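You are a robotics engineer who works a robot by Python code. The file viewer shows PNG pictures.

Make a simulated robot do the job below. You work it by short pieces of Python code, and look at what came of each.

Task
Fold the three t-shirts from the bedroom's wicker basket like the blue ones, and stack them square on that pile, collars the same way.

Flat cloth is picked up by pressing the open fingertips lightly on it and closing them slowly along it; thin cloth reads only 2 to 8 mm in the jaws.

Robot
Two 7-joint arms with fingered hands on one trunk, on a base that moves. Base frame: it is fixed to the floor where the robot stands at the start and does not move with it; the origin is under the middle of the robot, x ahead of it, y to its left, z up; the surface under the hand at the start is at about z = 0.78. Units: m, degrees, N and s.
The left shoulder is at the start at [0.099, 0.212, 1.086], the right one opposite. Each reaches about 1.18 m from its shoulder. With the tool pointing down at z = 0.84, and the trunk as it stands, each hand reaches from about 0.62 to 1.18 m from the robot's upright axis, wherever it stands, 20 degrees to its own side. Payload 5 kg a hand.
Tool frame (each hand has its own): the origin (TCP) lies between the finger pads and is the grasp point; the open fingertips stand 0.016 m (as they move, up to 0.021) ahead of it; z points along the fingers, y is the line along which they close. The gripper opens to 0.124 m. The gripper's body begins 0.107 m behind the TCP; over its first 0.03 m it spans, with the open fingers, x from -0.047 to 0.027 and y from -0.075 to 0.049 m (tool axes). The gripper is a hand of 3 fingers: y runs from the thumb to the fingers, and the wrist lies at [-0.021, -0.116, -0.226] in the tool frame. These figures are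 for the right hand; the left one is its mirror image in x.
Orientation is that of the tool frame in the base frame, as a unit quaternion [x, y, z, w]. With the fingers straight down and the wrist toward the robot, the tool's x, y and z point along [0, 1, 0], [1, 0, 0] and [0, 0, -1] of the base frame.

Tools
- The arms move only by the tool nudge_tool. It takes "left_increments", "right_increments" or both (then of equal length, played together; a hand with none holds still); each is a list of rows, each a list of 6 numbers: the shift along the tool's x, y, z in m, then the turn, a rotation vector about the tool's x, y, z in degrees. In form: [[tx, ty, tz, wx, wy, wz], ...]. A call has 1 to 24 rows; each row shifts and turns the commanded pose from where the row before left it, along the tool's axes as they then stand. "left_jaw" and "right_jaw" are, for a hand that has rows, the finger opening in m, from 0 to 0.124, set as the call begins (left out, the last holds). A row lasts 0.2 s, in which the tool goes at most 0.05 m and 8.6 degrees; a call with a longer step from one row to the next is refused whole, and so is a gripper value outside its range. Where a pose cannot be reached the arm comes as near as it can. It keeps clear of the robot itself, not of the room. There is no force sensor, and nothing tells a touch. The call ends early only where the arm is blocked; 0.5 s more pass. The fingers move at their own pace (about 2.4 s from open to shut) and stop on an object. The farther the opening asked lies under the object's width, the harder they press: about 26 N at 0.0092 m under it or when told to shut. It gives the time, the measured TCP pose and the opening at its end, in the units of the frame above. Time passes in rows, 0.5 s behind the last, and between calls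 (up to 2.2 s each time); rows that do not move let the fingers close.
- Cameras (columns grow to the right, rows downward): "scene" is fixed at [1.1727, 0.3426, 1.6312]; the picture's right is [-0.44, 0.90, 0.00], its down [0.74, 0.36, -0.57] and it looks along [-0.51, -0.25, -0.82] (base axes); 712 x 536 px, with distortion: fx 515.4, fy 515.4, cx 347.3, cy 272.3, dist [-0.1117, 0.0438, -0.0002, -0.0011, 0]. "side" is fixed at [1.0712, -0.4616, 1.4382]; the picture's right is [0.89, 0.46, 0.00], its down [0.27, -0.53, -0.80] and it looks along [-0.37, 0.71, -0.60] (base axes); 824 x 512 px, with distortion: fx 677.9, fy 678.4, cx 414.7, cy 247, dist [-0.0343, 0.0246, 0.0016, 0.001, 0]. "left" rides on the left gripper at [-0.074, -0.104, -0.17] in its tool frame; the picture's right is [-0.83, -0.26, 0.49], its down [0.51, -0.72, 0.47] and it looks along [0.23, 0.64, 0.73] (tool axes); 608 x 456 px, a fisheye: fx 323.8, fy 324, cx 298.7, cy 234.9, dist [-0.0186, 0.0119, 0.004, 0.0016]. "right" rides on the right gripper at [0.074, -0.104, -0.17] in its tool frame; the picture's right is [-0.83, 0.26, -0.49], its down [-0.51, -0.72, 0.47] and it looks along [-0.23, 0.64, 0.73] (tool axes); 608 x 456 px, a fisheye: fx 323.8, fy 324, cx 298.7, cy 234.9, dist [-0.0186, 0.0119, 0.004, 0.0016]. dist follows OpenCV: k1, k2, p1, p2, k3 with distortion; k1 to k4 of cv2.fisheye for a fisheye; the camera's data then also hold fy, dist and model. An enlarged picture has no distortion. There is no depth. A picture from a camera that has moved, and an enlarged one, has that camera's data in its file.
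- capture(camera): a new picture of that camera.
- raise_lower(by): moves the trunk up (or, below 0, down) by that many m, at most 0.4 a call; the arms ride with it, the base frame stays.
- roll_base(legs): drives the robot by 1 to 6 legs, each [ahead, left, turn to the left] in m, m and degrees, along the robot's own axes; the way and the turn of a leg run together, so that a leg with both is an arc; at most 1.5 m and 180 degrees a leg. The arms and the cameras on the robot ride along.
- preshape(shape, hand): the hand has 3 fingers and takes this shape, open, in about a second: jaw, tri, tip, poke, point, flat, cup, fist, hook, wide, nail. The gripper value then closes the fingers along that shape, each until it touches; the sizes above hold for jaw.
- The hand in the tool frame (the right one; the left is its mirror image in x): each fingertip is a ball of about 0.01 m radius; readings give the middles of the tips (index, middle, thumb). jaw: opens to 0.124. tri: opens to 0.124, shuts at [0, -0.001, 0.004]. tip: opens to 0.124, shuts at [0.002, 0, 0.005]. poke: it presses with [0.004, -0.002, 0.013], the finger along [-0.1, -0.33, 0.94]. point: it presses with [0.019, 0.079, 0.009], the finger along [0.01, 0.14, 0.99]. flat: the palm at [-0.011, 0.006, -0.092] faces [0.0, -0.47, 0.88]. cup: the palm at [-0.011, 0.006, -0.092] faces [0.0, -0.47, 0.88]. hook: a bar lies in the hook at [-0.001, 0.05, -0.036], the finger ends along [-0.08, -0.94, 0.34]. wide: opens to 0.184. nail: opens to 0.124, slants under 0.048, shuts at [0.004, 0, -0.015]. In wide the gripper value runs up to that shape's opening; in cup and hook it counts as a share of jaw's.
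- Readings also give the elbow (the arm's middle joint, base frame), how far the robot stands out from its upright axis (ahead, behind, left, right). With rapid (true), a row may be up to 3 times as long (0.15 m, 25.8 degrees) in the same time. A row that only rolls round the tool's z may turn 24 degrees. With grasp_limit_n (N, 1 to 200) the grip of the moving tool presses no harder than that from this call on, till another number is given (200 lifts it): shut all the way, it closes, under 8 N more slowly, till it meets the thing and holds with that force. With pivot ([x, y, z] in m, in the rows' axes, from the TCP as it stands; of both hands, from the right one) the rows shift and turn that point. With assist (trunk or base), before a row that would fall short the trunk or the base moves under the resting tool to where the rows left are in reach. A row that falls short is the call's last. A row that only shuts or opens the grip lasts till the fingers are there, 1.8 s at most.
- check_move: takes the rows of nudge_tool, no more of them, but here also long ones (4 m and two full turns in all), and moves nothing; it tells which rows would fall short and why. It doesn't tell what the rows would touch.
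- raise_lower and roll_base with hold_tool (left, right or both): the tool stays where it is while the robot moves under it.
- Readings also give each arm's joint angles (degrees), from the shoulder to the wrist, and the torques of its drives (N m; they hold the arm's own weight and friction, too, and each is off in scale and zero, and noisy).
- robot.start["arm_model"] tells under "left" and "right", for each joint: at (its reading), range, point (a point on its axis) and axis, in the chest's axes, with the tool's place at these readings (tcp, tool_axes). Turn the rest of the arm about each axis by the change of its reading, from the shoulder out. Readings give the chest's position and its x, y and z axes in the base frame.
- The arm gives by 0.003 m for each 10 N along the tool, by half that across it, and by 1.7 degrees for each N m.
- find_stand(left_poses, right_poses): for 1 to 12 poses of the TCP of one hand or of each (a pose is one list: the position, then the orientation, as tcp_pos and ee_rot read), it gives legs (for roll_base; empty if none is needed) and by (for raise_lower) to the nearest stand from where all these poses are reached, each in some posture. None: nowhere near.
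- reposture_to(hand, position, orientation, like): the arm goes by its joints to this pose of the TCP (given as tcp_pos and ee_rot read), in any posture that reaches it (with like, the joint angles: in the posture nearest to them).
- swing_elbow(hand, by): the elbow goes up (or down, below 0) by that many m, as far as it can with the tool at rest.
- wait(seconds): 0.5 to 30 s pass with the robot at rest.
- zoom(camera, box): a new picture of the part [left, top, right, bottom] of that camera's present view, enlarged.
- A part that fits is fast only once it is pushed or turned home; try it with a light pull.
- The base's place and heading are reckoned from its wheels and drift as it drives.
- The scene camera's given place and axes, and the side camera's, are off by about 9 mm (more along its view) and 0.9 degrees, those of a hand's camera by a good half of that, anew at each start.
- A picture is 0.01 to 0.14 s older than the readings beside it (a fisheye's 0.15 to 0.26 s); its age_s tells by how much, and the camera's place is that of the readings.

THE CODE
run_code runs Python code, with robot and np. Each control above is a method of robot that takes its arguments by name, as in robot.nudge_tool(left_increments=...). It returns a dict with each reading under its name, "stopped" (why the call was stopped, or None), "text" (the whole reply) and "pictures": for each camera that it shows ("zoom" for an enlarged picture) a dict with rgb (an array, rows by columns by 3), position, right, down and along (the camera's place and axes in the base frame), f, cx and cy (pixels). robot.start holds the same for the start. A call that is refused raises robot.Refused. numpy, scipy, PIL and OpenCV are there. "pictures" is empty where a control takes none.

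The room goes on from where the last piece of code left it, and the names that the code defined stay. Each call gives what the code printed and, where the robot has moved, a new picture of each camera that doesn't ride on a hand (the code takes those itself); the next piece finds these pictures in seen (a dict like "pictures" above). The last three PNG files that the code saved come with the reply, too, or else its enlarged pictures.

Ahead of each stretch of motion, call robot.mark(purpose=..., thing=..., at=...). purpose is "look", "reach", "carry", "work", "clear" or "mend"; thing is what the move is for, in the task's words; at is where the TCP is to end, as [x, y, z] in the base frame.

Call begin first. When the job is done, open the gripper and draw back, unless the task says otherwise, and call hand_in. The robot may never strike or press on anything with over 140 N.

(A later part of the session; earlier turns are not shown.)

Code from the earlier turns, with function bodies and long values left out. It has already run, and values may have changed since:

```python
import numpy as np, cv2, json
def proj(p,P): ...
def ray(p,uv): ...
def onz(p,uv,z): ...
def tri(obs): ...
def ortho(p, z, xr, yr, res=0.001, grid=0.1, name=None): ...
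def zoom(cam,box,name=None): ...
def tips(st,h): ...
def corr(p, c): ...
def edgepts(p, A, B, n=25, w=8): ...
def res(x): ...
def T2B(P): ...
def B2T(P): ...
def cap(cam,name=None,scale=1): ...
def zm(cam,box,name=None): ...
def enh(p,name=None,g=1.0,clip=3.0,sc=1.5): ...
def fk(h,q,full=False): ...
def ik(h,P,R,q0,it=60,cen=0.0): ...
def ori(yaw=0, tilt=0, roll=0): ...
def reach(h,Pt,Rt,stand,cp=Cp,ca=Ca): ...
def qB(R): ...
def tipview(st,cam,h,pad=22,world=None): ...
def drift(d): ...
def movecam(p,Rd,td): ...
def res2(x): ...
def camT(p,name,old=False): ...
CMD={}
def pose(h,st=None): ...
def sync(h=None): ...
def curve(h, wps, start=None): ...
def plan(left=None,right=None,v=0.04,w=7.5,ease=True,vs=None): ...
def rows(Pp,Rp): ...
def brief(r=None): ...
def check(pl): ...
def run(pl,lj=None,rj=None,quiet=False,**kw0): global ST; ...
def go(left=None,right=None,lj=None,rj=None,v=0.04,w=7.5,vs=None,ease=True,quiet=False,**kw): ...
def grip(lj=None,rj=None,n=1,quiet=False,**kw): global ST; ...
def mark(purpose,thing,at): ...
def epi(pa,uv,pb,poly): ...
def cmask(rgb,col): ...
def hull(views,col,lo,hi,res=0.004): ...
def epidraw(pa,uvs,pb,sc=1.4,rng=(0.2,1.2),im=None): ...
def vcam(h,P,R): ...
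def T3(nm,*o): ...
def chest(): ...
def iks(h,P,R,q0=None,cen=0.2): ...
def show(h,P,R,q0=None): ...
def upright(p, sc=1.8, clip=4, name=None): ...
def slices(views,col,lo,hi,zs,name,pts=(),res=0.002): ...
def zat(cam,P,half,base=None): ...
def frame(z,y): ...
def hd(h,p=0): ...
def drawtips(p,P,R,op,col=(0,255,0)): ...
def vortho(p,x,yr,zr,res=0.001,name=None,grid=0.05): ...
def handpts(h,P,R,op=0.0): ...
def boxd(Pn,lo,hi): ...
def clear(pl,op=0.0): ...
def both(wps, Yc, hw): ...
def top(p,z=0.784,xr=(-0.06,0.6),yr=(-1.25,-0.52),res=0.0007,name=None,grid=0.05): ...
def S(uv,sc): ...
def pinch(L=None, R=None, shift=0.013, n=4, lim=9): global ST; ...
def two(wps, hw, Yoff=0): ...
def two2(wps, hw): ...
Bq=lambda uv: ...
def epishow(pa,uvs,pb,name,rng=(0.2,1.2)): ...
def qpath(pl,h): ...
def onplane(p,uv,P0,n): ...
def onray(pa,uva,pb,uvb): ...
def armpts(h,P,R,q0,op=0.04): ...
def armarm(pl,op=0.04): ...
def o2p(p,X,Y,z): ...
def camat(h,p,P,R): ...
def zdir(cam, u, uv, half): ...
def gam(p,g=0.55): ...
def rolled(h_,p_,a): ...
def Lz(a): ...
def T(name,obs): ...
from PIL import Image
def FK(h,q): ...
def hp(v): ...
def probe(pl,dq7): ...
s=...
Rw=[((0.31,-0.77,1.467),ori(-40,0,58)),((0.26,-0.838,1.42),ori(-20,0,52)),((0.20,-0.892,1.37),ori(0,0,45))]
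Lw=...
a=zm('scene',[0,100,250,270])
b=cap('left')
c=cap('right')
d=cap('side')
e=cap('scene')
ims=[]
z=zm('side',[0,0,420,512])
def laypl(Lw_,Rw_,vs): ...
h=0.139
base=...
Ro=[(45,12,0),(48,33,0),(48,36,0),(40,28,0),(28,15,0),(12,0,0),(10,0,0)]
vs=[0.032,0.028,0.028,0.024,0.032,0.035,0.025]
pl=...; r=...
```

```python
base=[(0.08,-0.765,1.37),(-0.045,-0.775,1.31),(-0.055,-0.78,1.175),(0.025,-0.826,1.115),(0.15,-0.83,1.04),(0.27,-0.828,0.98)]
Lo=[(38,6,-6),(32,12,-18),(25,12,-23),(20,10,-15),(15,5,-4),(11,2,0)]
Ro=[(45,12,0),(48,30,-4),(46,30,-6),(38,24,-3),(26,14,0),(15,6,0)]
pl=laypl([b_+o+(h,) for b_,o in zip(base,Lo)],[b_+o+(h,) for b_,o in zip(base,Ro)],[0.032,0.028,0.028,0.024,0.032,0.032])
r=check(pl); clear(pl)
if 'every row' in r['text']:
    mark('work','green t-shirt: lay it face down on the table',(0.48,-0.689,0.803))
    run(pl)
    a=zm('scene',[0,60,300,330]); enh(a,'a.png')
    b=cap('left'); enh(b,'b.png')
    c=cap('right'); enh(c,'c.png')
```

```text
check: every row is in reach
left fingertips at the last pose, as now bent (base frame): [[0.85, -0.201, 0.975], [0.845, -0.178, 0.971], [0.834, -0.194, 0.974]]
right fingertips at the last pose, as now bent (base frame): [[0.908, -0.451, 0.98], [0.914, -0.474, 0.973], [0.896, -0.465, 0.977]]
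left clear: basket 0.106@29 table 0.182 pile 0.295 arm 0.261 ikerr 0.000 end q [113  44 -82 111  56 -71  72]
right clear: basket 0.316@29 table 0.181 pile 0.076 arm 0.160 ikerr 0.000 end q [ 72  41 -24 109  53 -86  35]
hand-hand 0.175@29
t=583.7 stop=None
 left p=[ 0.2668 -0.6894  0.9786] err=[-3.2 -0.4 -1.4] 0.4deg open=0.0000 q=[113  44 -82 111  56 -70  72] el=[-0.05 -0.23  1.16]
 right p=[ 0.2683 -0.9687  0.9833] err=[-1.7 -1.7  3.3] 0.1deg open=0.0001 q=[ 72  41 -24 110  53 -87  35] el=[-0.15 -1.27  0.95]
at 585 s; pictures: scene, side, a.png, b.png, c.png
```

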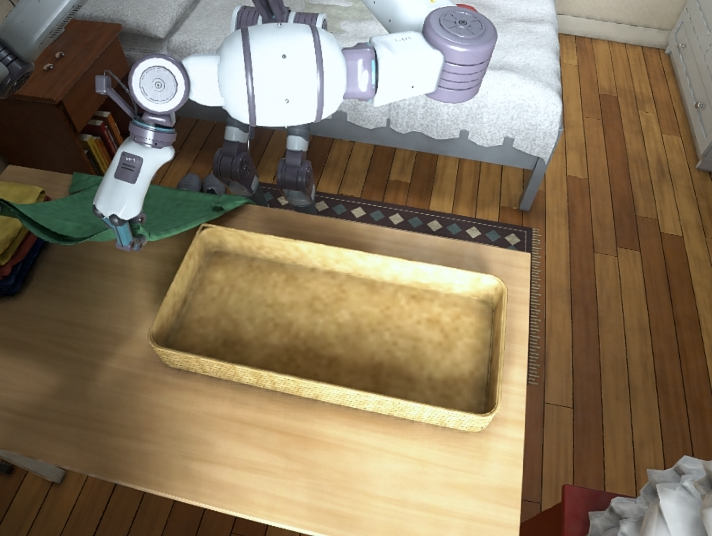

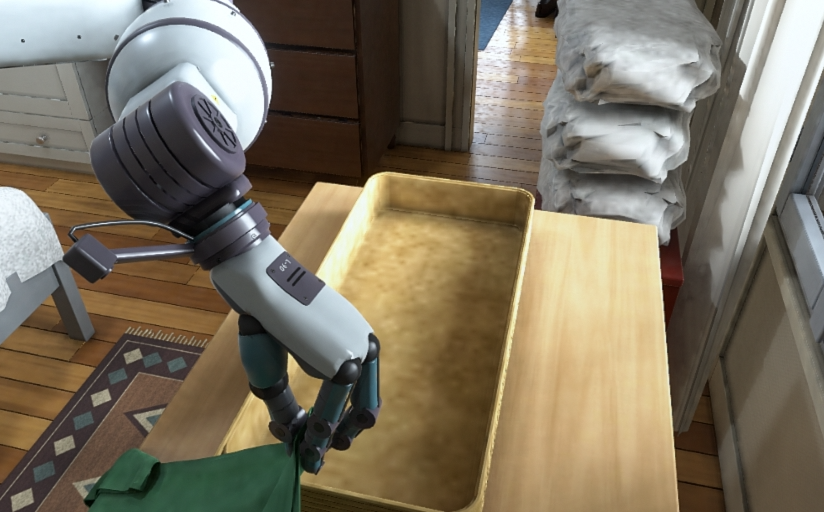

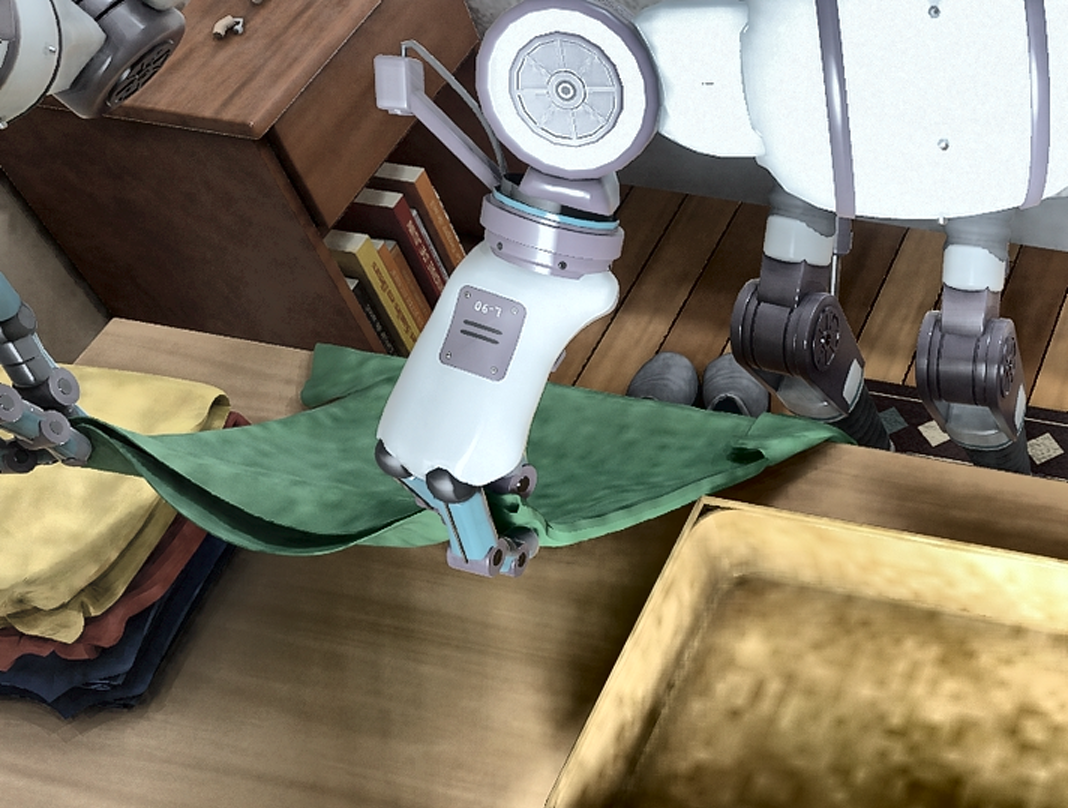

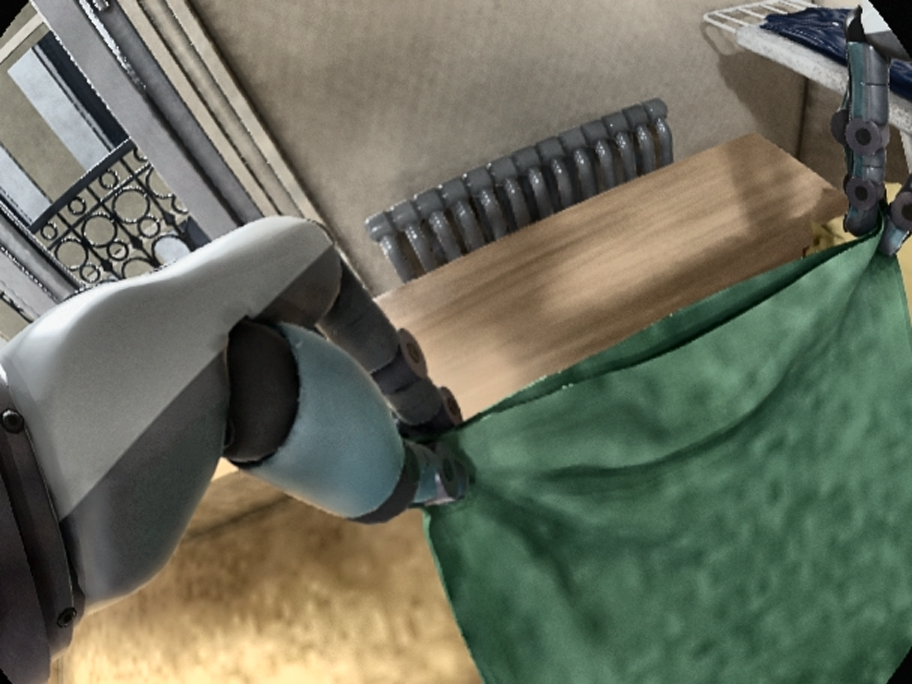

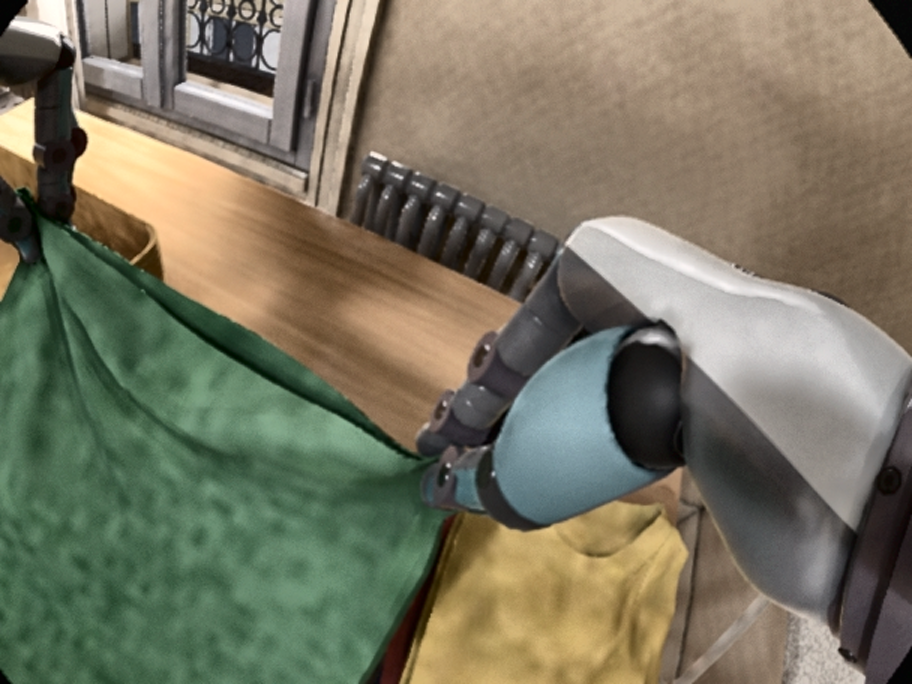

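```python
a=zm('scene',[170,165,280,245]); enh(a,'a.png')
b=zm('side',[50,400,230,512]); enh(b,'b.png')
e=zm('scene',[0,150,280,430]); top(e,0.784,(-0.06,0.3),(-1.2,-0.5),res=0.0007,name='c.png')
```

```text
at 585 s; pictures: a.png, b.png, c.png
```

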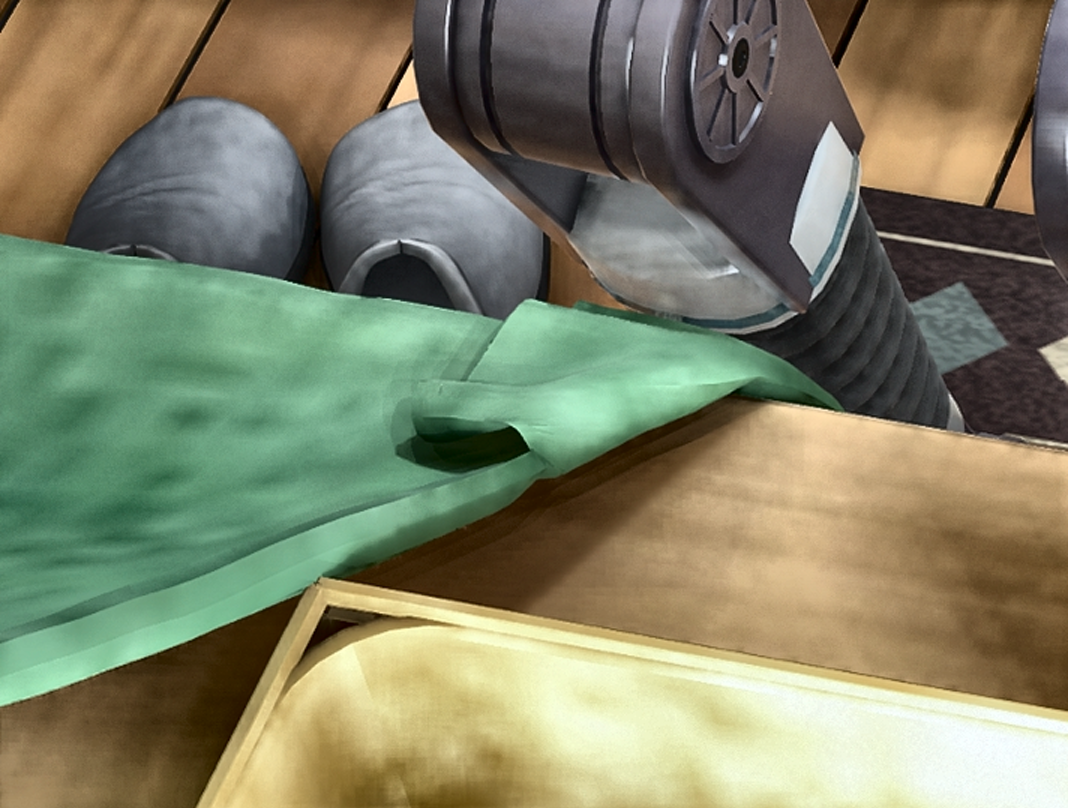

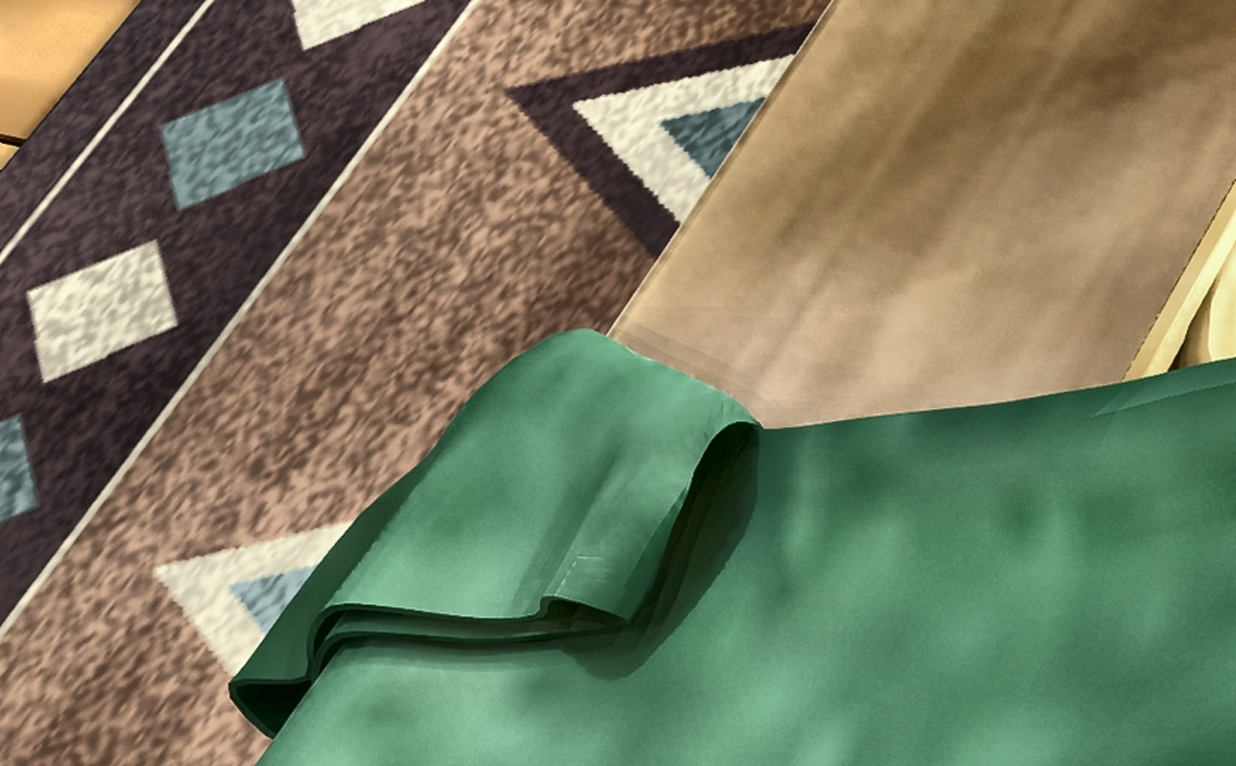

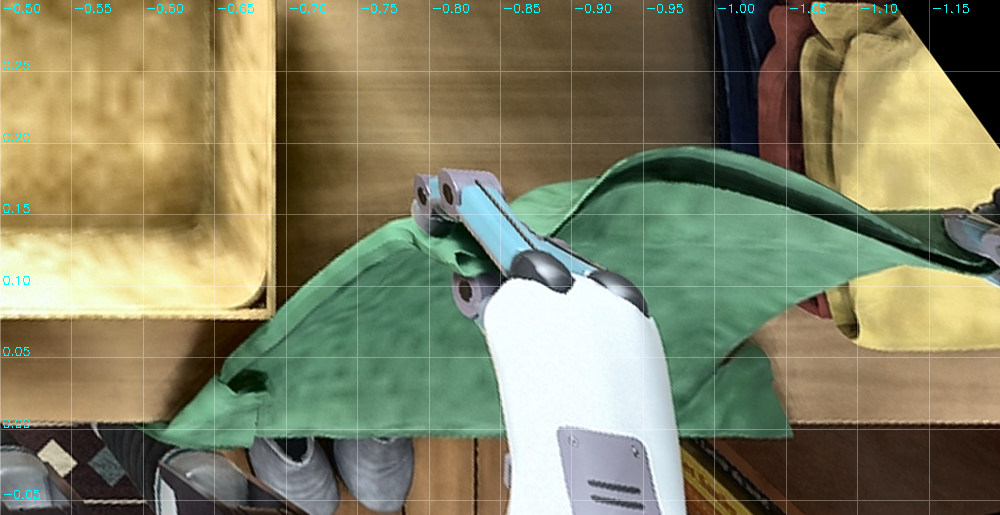

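```python
h=0.141
base=[(0.385,-0.827,0.91),(0.45,-0.827,0.845),(0.482,-0.827,0.803)]
Lo=[(9,0,0),(8,0,0),(8,0,0)]; Ro=[(8,0,0),(6,0,0),(6,0,0)]
pl=laypl([b_+o+(h,) for b_,o in zip(base,Lo)],[b_+o+(h,) for b_,o in zip(base,Ro)],[0.028,0.026,0.02])
clear(pl)
run(pl)
e=zm('scene',[0,150,280,430]); top(e,0.784,(-0.06,0.6),(-1.2,-0.5),res=0.0007,name='a.png'); enh(e,'b.png')
c=cap('right'); enh(c,'c.png')
```

```text
left clear: basket 0.024@7 table 0.005 pile 0.247 arm 0.095 ikerr 0.000 end q [105  25 -86  66  55 -51  54]
right clear: basket 0.262@13 table 0.006 pile 0.022 arm 0.111 ikerr 0.000 end q [ 82  24 -37  67  36 -66  23]
hand-hand 0.127@10
t=588.2 stop=None
 left p=[ 0.4795 -0.6874  0.8016] err=[-2.5 -1.4 -1.4] 0.3deg open=0.0000 q=[104  25 -86  66  54 -51  54] el=[ 0.01 -0.37  1.09]
 right p=[ 0.4798 -0.9702  0.8053] err=[-2.2 -2.2  2.3] 0.2deg open=0.0001 q=[ 81  24 -36  67  35 -66  22] el=[-0.06 -1.14  0.96]
at 588 s; pictures: scene, side, a.png, b.png, c.png
```

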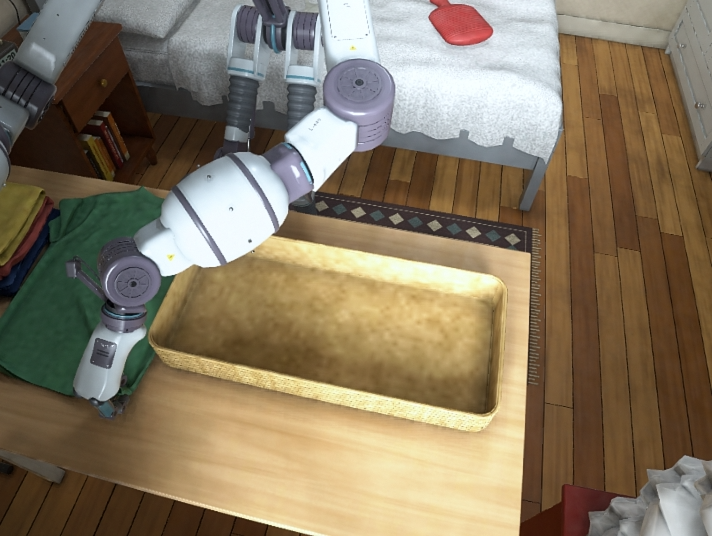

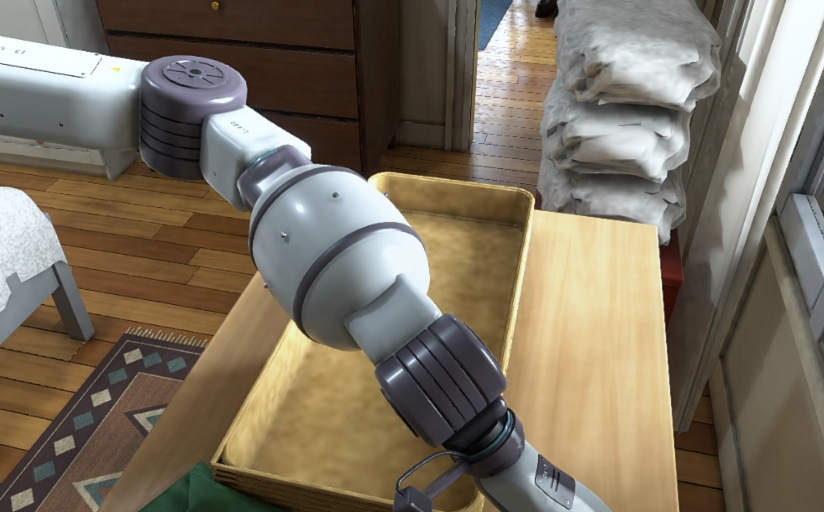

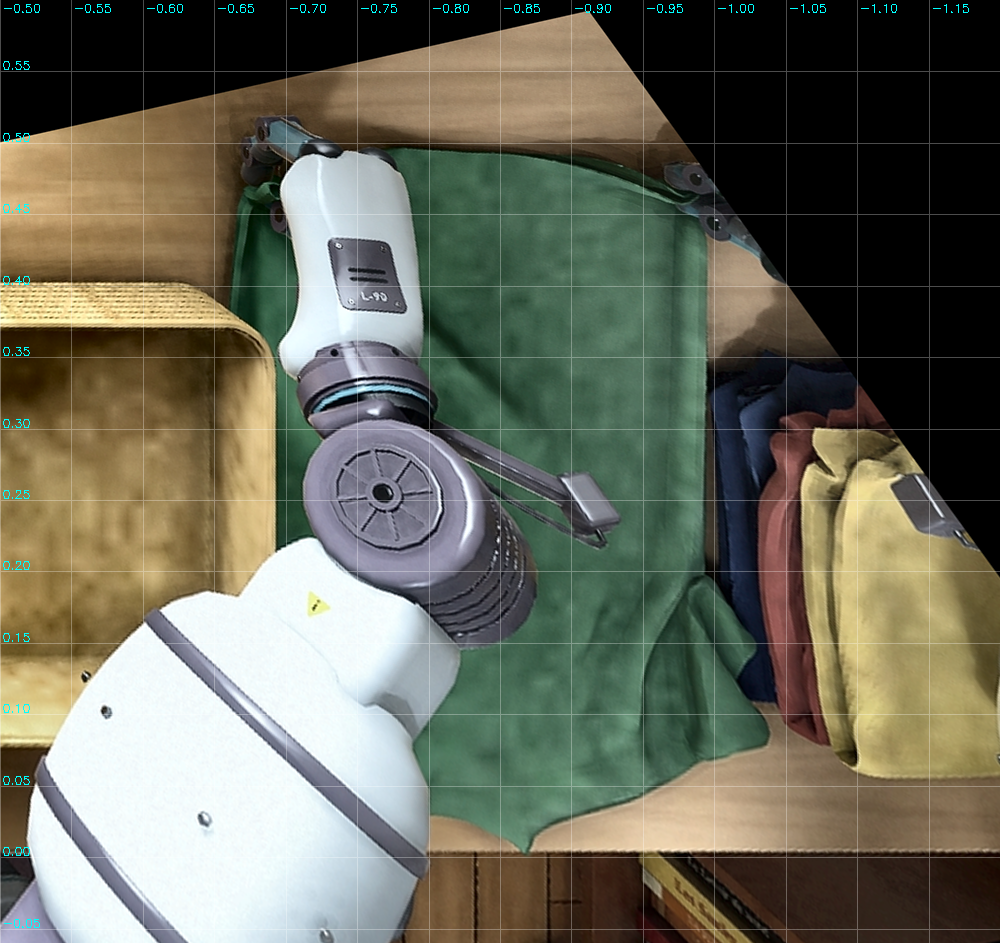

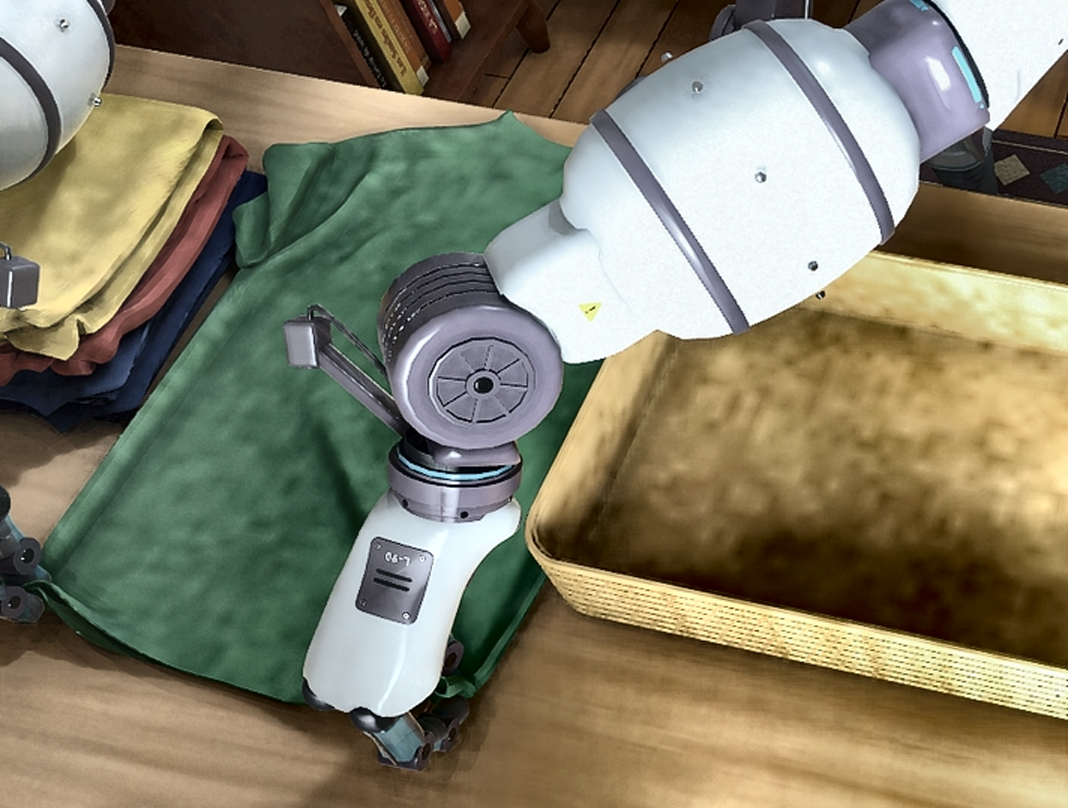

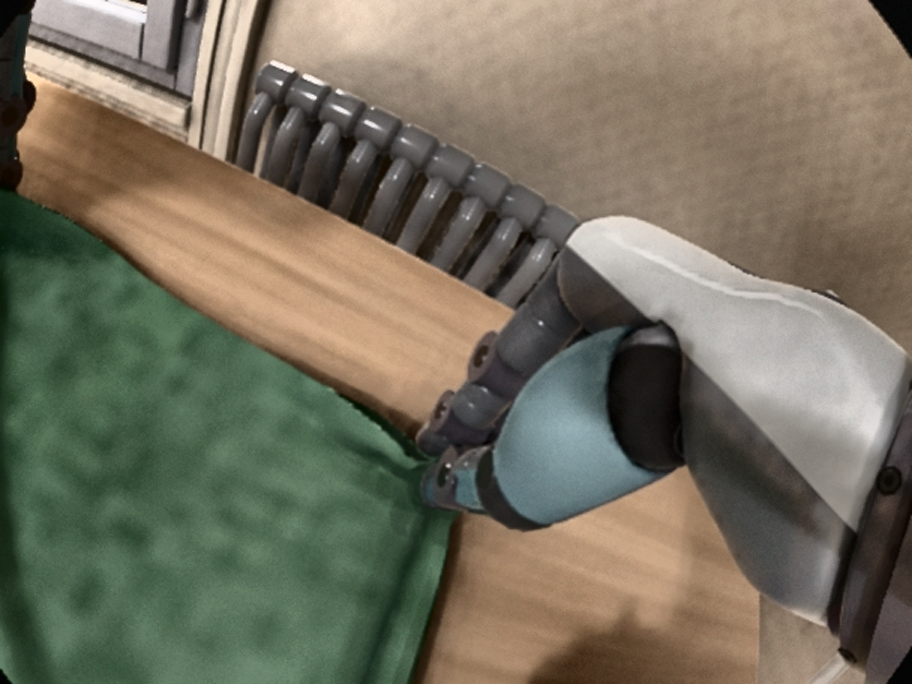

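```python
yl,yr=CMD['left'][0][1],CMD['right'][0][1]
mark('clear','green t-shirt: let go of the hem',(0.505,yl,0.84))
pl=plan(left=[((0.500,yl,0.805),ori(0,0,-8)),((0.506,yl-0.003,0.842),ori(-2,0,-6))],right=[((0.500,yr,0.804),ori(0,0,6)),((0.506,yr,0.842),ori(2,0,6))],vs=[0.0045,0.016])
clear(pl,0.04)
run(pl,lj=0.04,rj=0.04)
b=cap('left'); enh(b,'b.png'); c=cap('right'); enh(c,'c.png')
Lw=[((0.503,-0.72,0.872),ori(-10,0,-4)),((0.495,-0.80,0.875),ori(-24,0,-2)),((0.485,-0.90,0.865),ori(-36,0,0)),((0.475,-0.975,0.845),ori(-44,1,2))]
Rw=[((0.46,-0.965,0.93),ori(15,0,5)),((0.30,-0.975,0.965),ori(45,0,2)),((0.14,-1.0,0.95),ori(72,0,-3)),((0.075,-1.015,0.865),ori(82,0,-6))]
pl=plan(left=Lw,right=Rw,v=0.04)
clear(pl,0.05); armarm(pl,0.05); r=check(pl)
```

```text
left clear: basket 0.026@0 table 0.005 pile 0.247 arm 0.095 ikerr 0.000 end q [107  22 -85  61  58 -53  47]
right clear: basket 0.262@0 table 0.006 pile 0.048 arm 0.111 ikerr 0.000 end q [ 86  22 -36  62  38 -67  18]
hand-hand 0.125@8
t=590.2 stop=None
 left p=[ 0.5036 -0.6907  0.8408] err=[-2.4 -1.7 -1.2] 0.2deg open=0.0380 q=[107  22 -85  61  58 -53  48] el=[ 0.03 -0.39  1.11]
 right p=[ 0.5033 -0.9702  0.8444] err=[-2.7 -2.2  2.4] 0.3deg open=0.0410 q=[ 86  23 -36  62  38 -67  19] el=[-0.03 -1.13  0.98]
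left clear: basket 0.058@0 table 0.045 pile 0.073 arm 0.136 ikerr 0.000 end q [108  -6 -82  35  76 -47  -4]
right clear: basket 0.284@0 table 0.045 pile 0.003 arm 0.136 ikerr 0.000 end q [ 50  59 -20 121  88 -77 -46]
hand-hand 0.086@7
arm-arm [0.125 0.125 0.129 0.136 0.15  0.131 0.102 0.086 0.087 0.092 0.112 0.139
 0.164 0.181 0.186 0.189]
check: every row is in reach
left fingertips at the last pose, as now bent (base frame): [[1.132, -0.444, 0.84], [1.144, -0.424, 0.84], [1.083, -0.406, 0.84]]
right fingertips at the last pose, as now bent (base frame): [[0.72, -0.526, 0.861], [0.742, -0.524, 0.864], [0.733, -0.586, 0.863]]
at 590 s; pictures: scene, side, b.png, c.png
```

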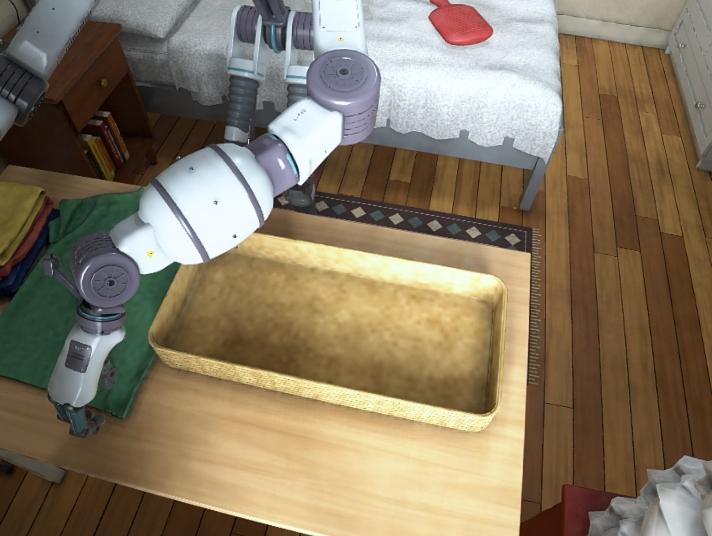

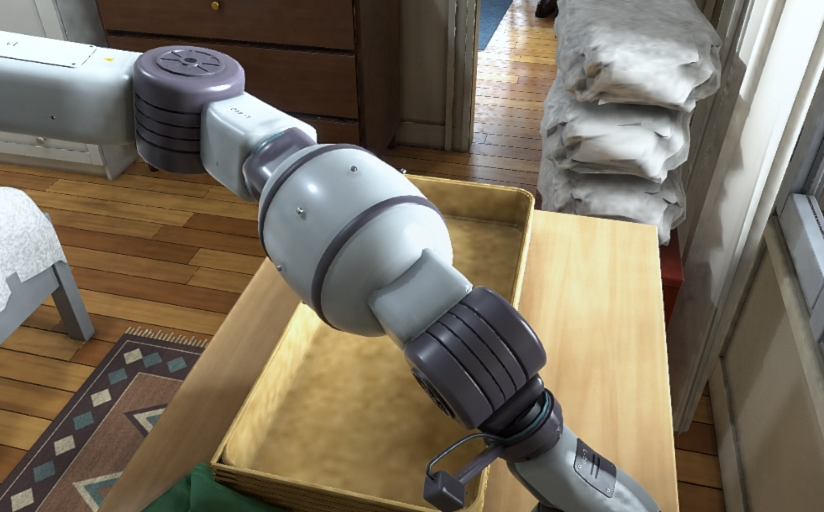

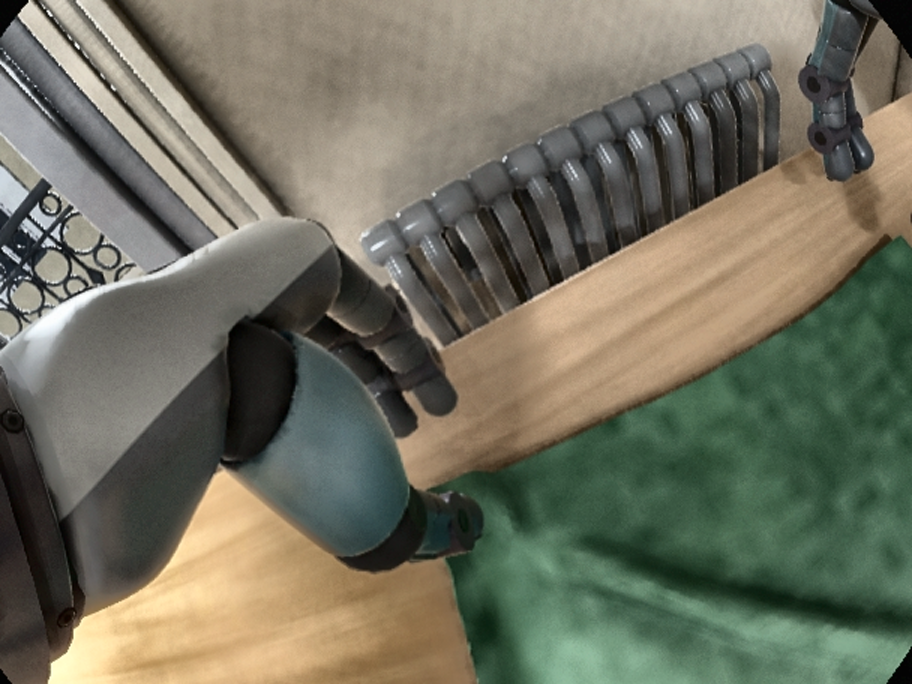

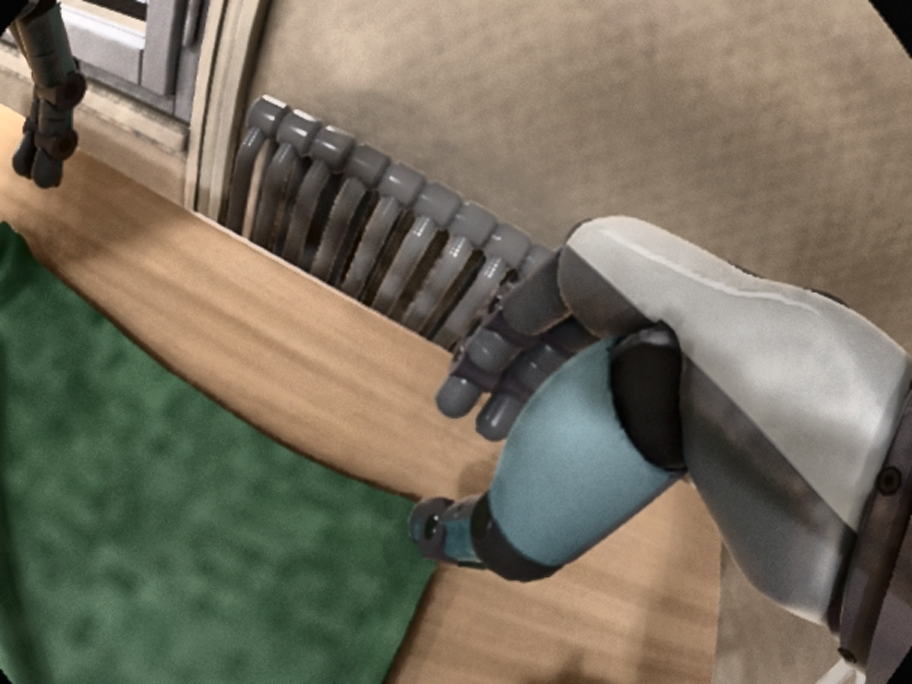

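```python
Rw=[((0.46,-0.962,0.93),ori(15,0,5)),((0.30,-0.968,0.97),ori(45,0,2)),((0.115,-0.99,0.955),ori(72,0,-3)),((0.062,-1.008,0.87),ori(82,0,-6))]
pl=plan(left=Lw,right=Rw,v=0.04)
clear(pl,0.05); armarm(pl,0.05)
mark('reach','green t-shirt: right sleeve and right hem corner',(0.075,-1.02,0.796))
run(pl,lj=0.05,rj=0.05)
e=zm('scene',[0,150,280,430]); top(e,0.784,(-0.06,0.6),(-1.2,-0.5),res=0.0007,name='a.png')
b=cap('left'); top(b,0.784,(0.35,0.58),(-1.1,-0.8),res=0.0003,name='b.png',grid=0.02); c=cap('right'); top(c,0.787,(-0.02,0.25),(-1.12,-0.8),res=0.0003,name='c.png',grid=0.02)
```

```text
left clear: basket 0.058@0 table 0.045 pile 0.073 arm 0.136 ikerr 0.000 end q [108  -6 -82  35  76 -47  -4]
right clear: basket 0.284@0 table 0.045 pile 0.020 arm 0.136 ikerr 0.000 end q [ 49  59 -19 123  88 -76 -44]
hand-hand 0.078@8
arm-arm [0.125 0.124 0.126 0.133 0.146 0.132 0.1   0.081 0.078 0.083 0.102 0.13
 0.159 0.182 0.184 0.187 0.188]
t=593.9 stop=None
 left p=[ 0.4727 -0.9769  0.844 ] err=[-2.3 -1.9 -1. ] 0.2deg open=0.0474 q=[107  -6 -80  36  74 -48  -4] el=[ 0.04 -0.62  1.11]
 right p=[ 0.0602 -1.0089  0.8733] err=[-1.8 -0.9  3.3] 0.3deg open=0.0492 q=[ 48  60 -18 123  88 -76 -44] el=[-0.31 -1.37  0.98]
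at 594 s; pictures: scene, side, a.png, b.png, c.png
```

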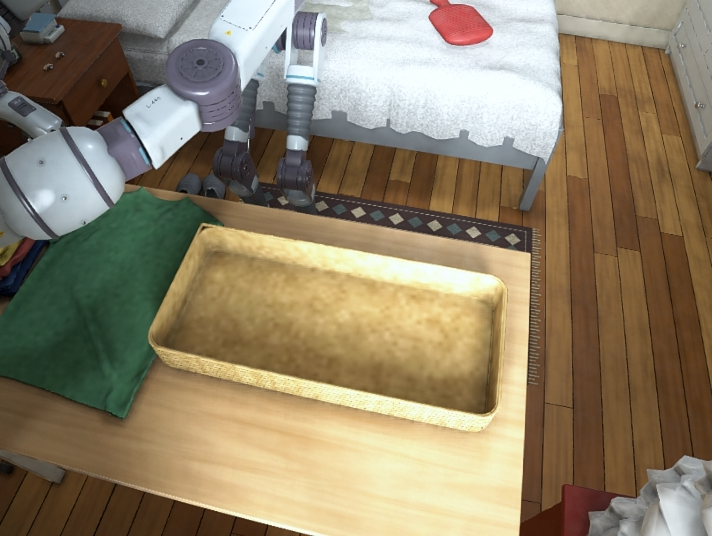

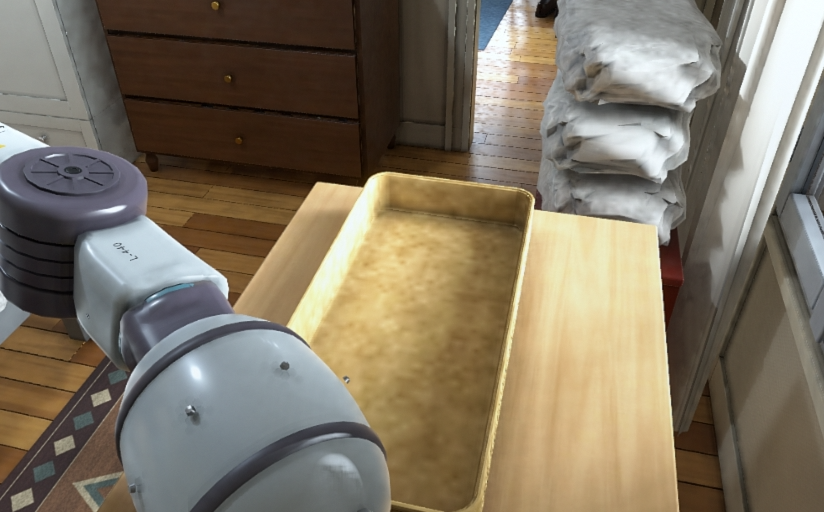

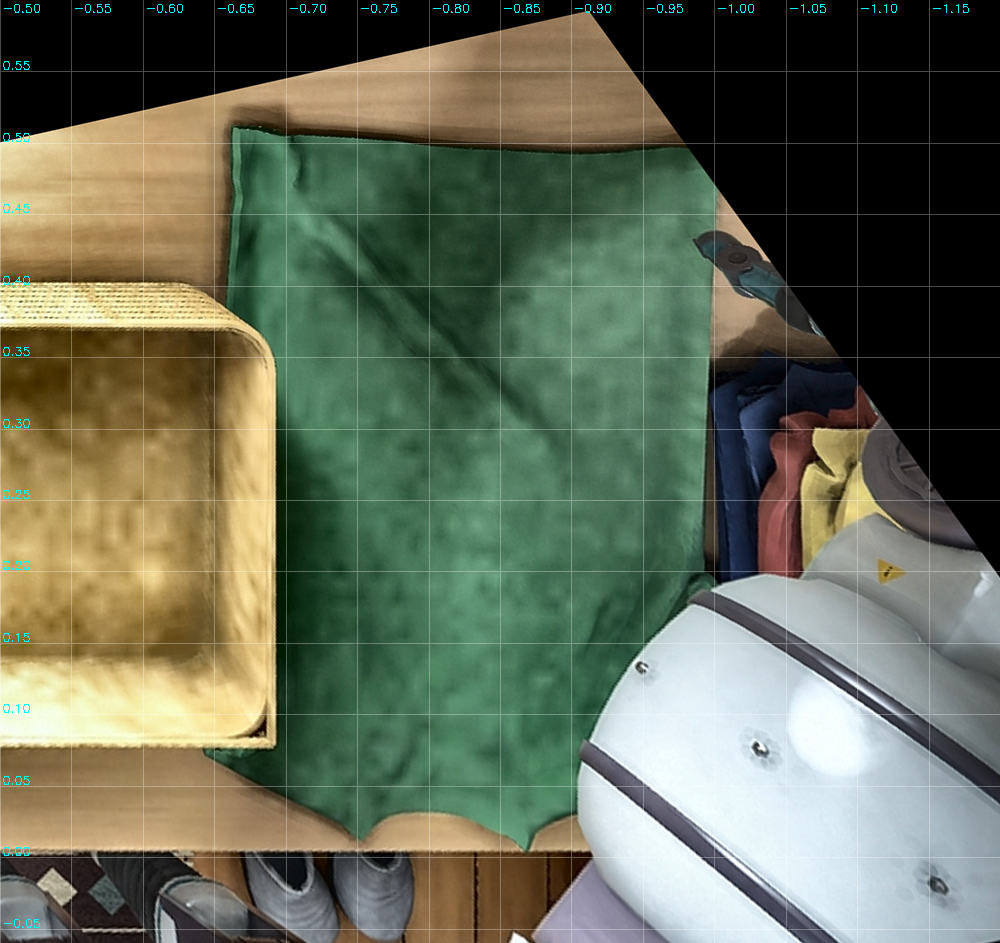

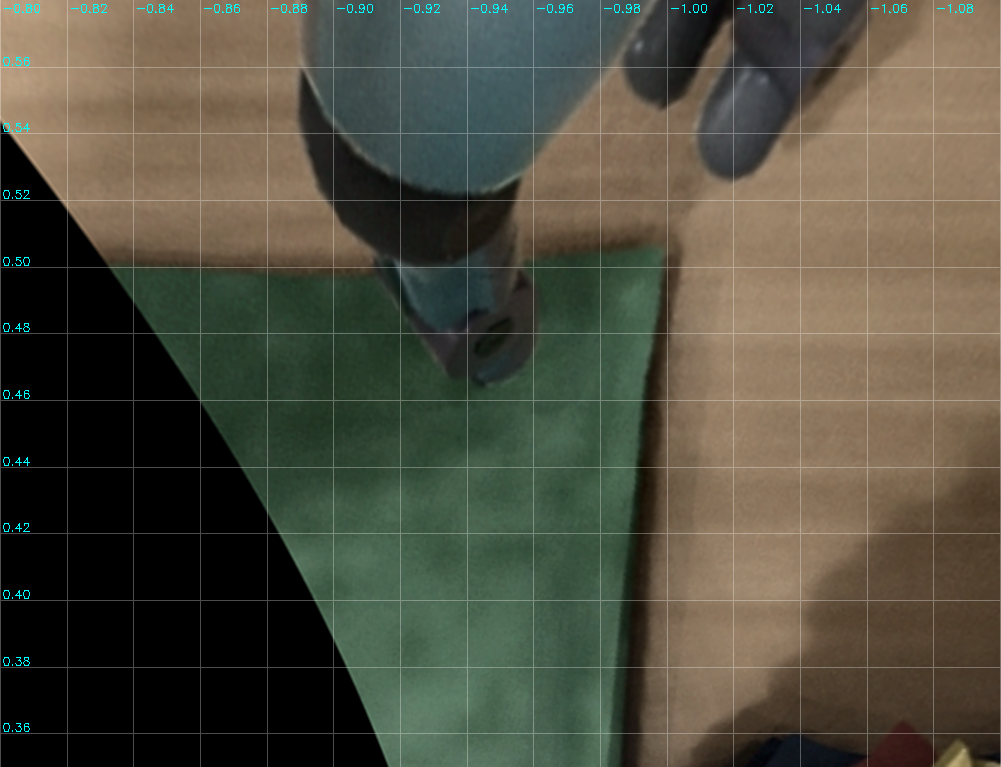

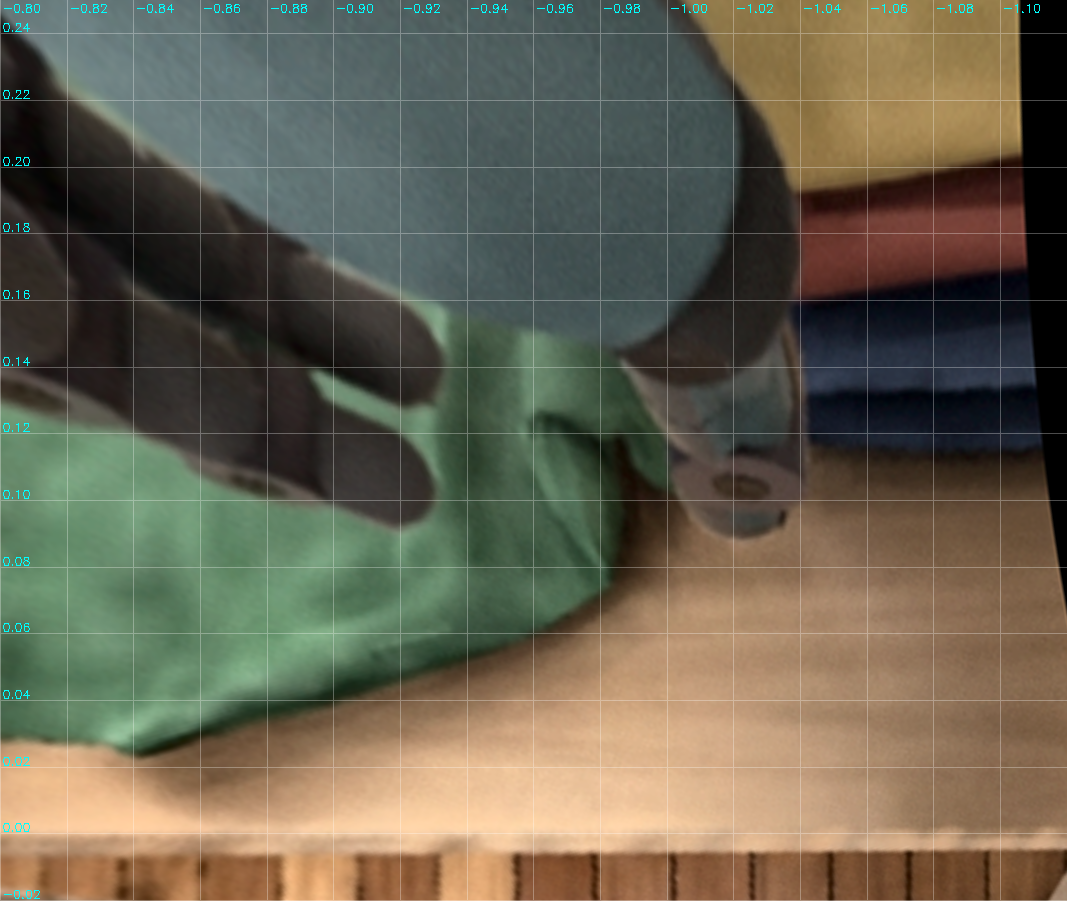

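```python
c=cap('right'); uc=upright(c,1.8,3,'a.png')
uv=proj(c,(0.10,-0.99,0.79)); print(uv)
z=zm('right',[uv[0]-70,uv[1]-60,uv[0]+70,uv[1]+60]); enh(z,'b.png')
s=zm('scene',[0,150,130,280]); enh(s,'c.png')
```

```text
[[288.98660638 323.43395994]]
Traceback (most recent call last):
  File "code282", line 3, in <module>
    z=zm('right',[uv[0]-70,uv[1]-60,uv[0]+70,uv[1]+60]); enh(z,'b.png')
                           ~~^^^
IndexError: index 1 is out of bounds for axis 0 with size 1
at 594 s; pictures: a.png
```

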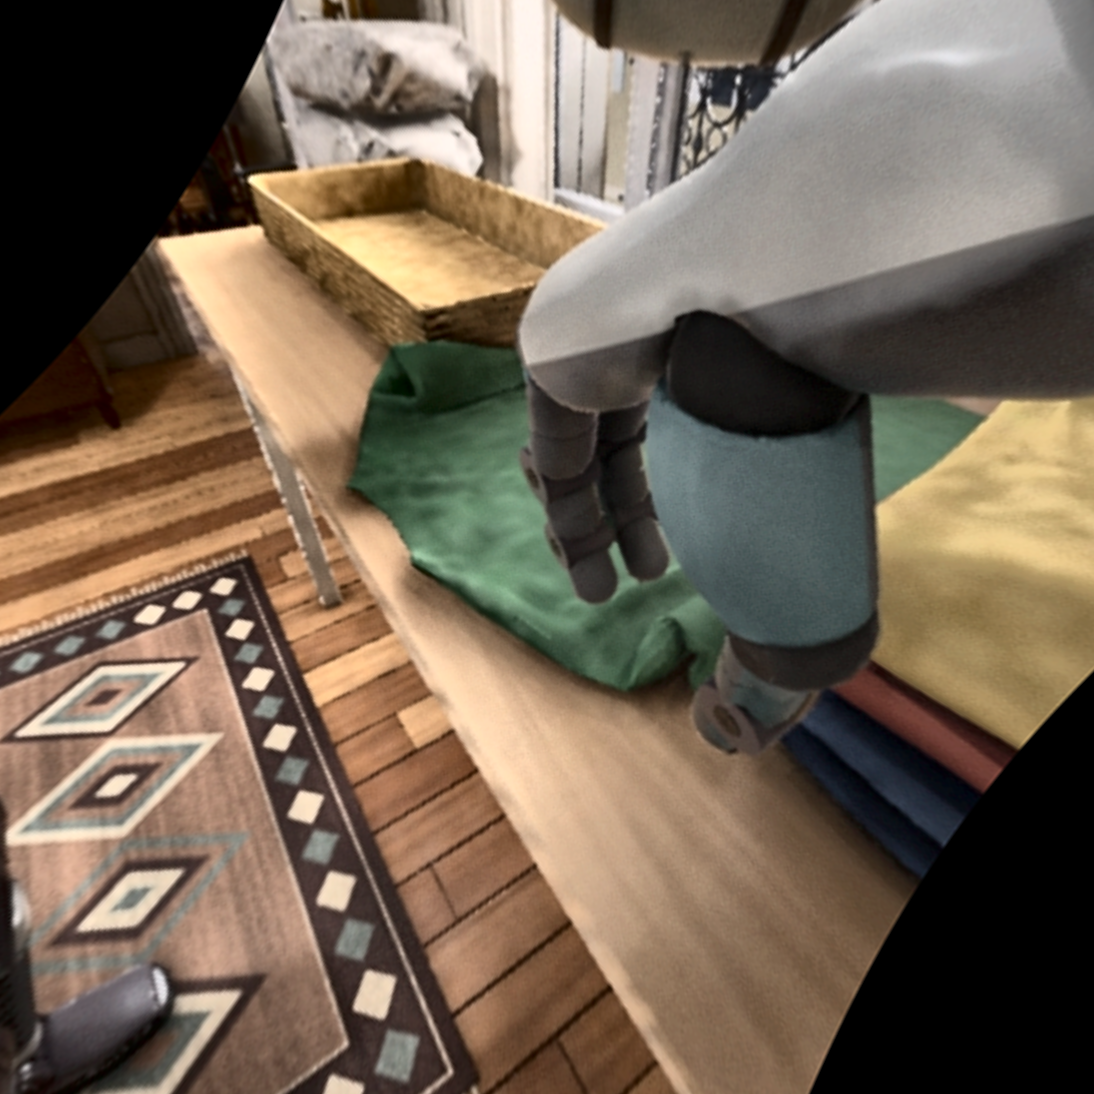

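```python
uv=uv[0]
z=zm('right',[int(uv[0]-60),int(uv[1]-50),int(uv[0]+60),int(uv[1]+50)]); enh(z,'b.png')
top(z,0.795,(0.02,0.2),(-1.08,-0.88),res=0.0002,name='c.png',grid=0.02)
print(c['position'])
```

```text
[-0.04835447 -1.09746415  1.03510985]
at 594 s; pictures: b.png, c.png
```

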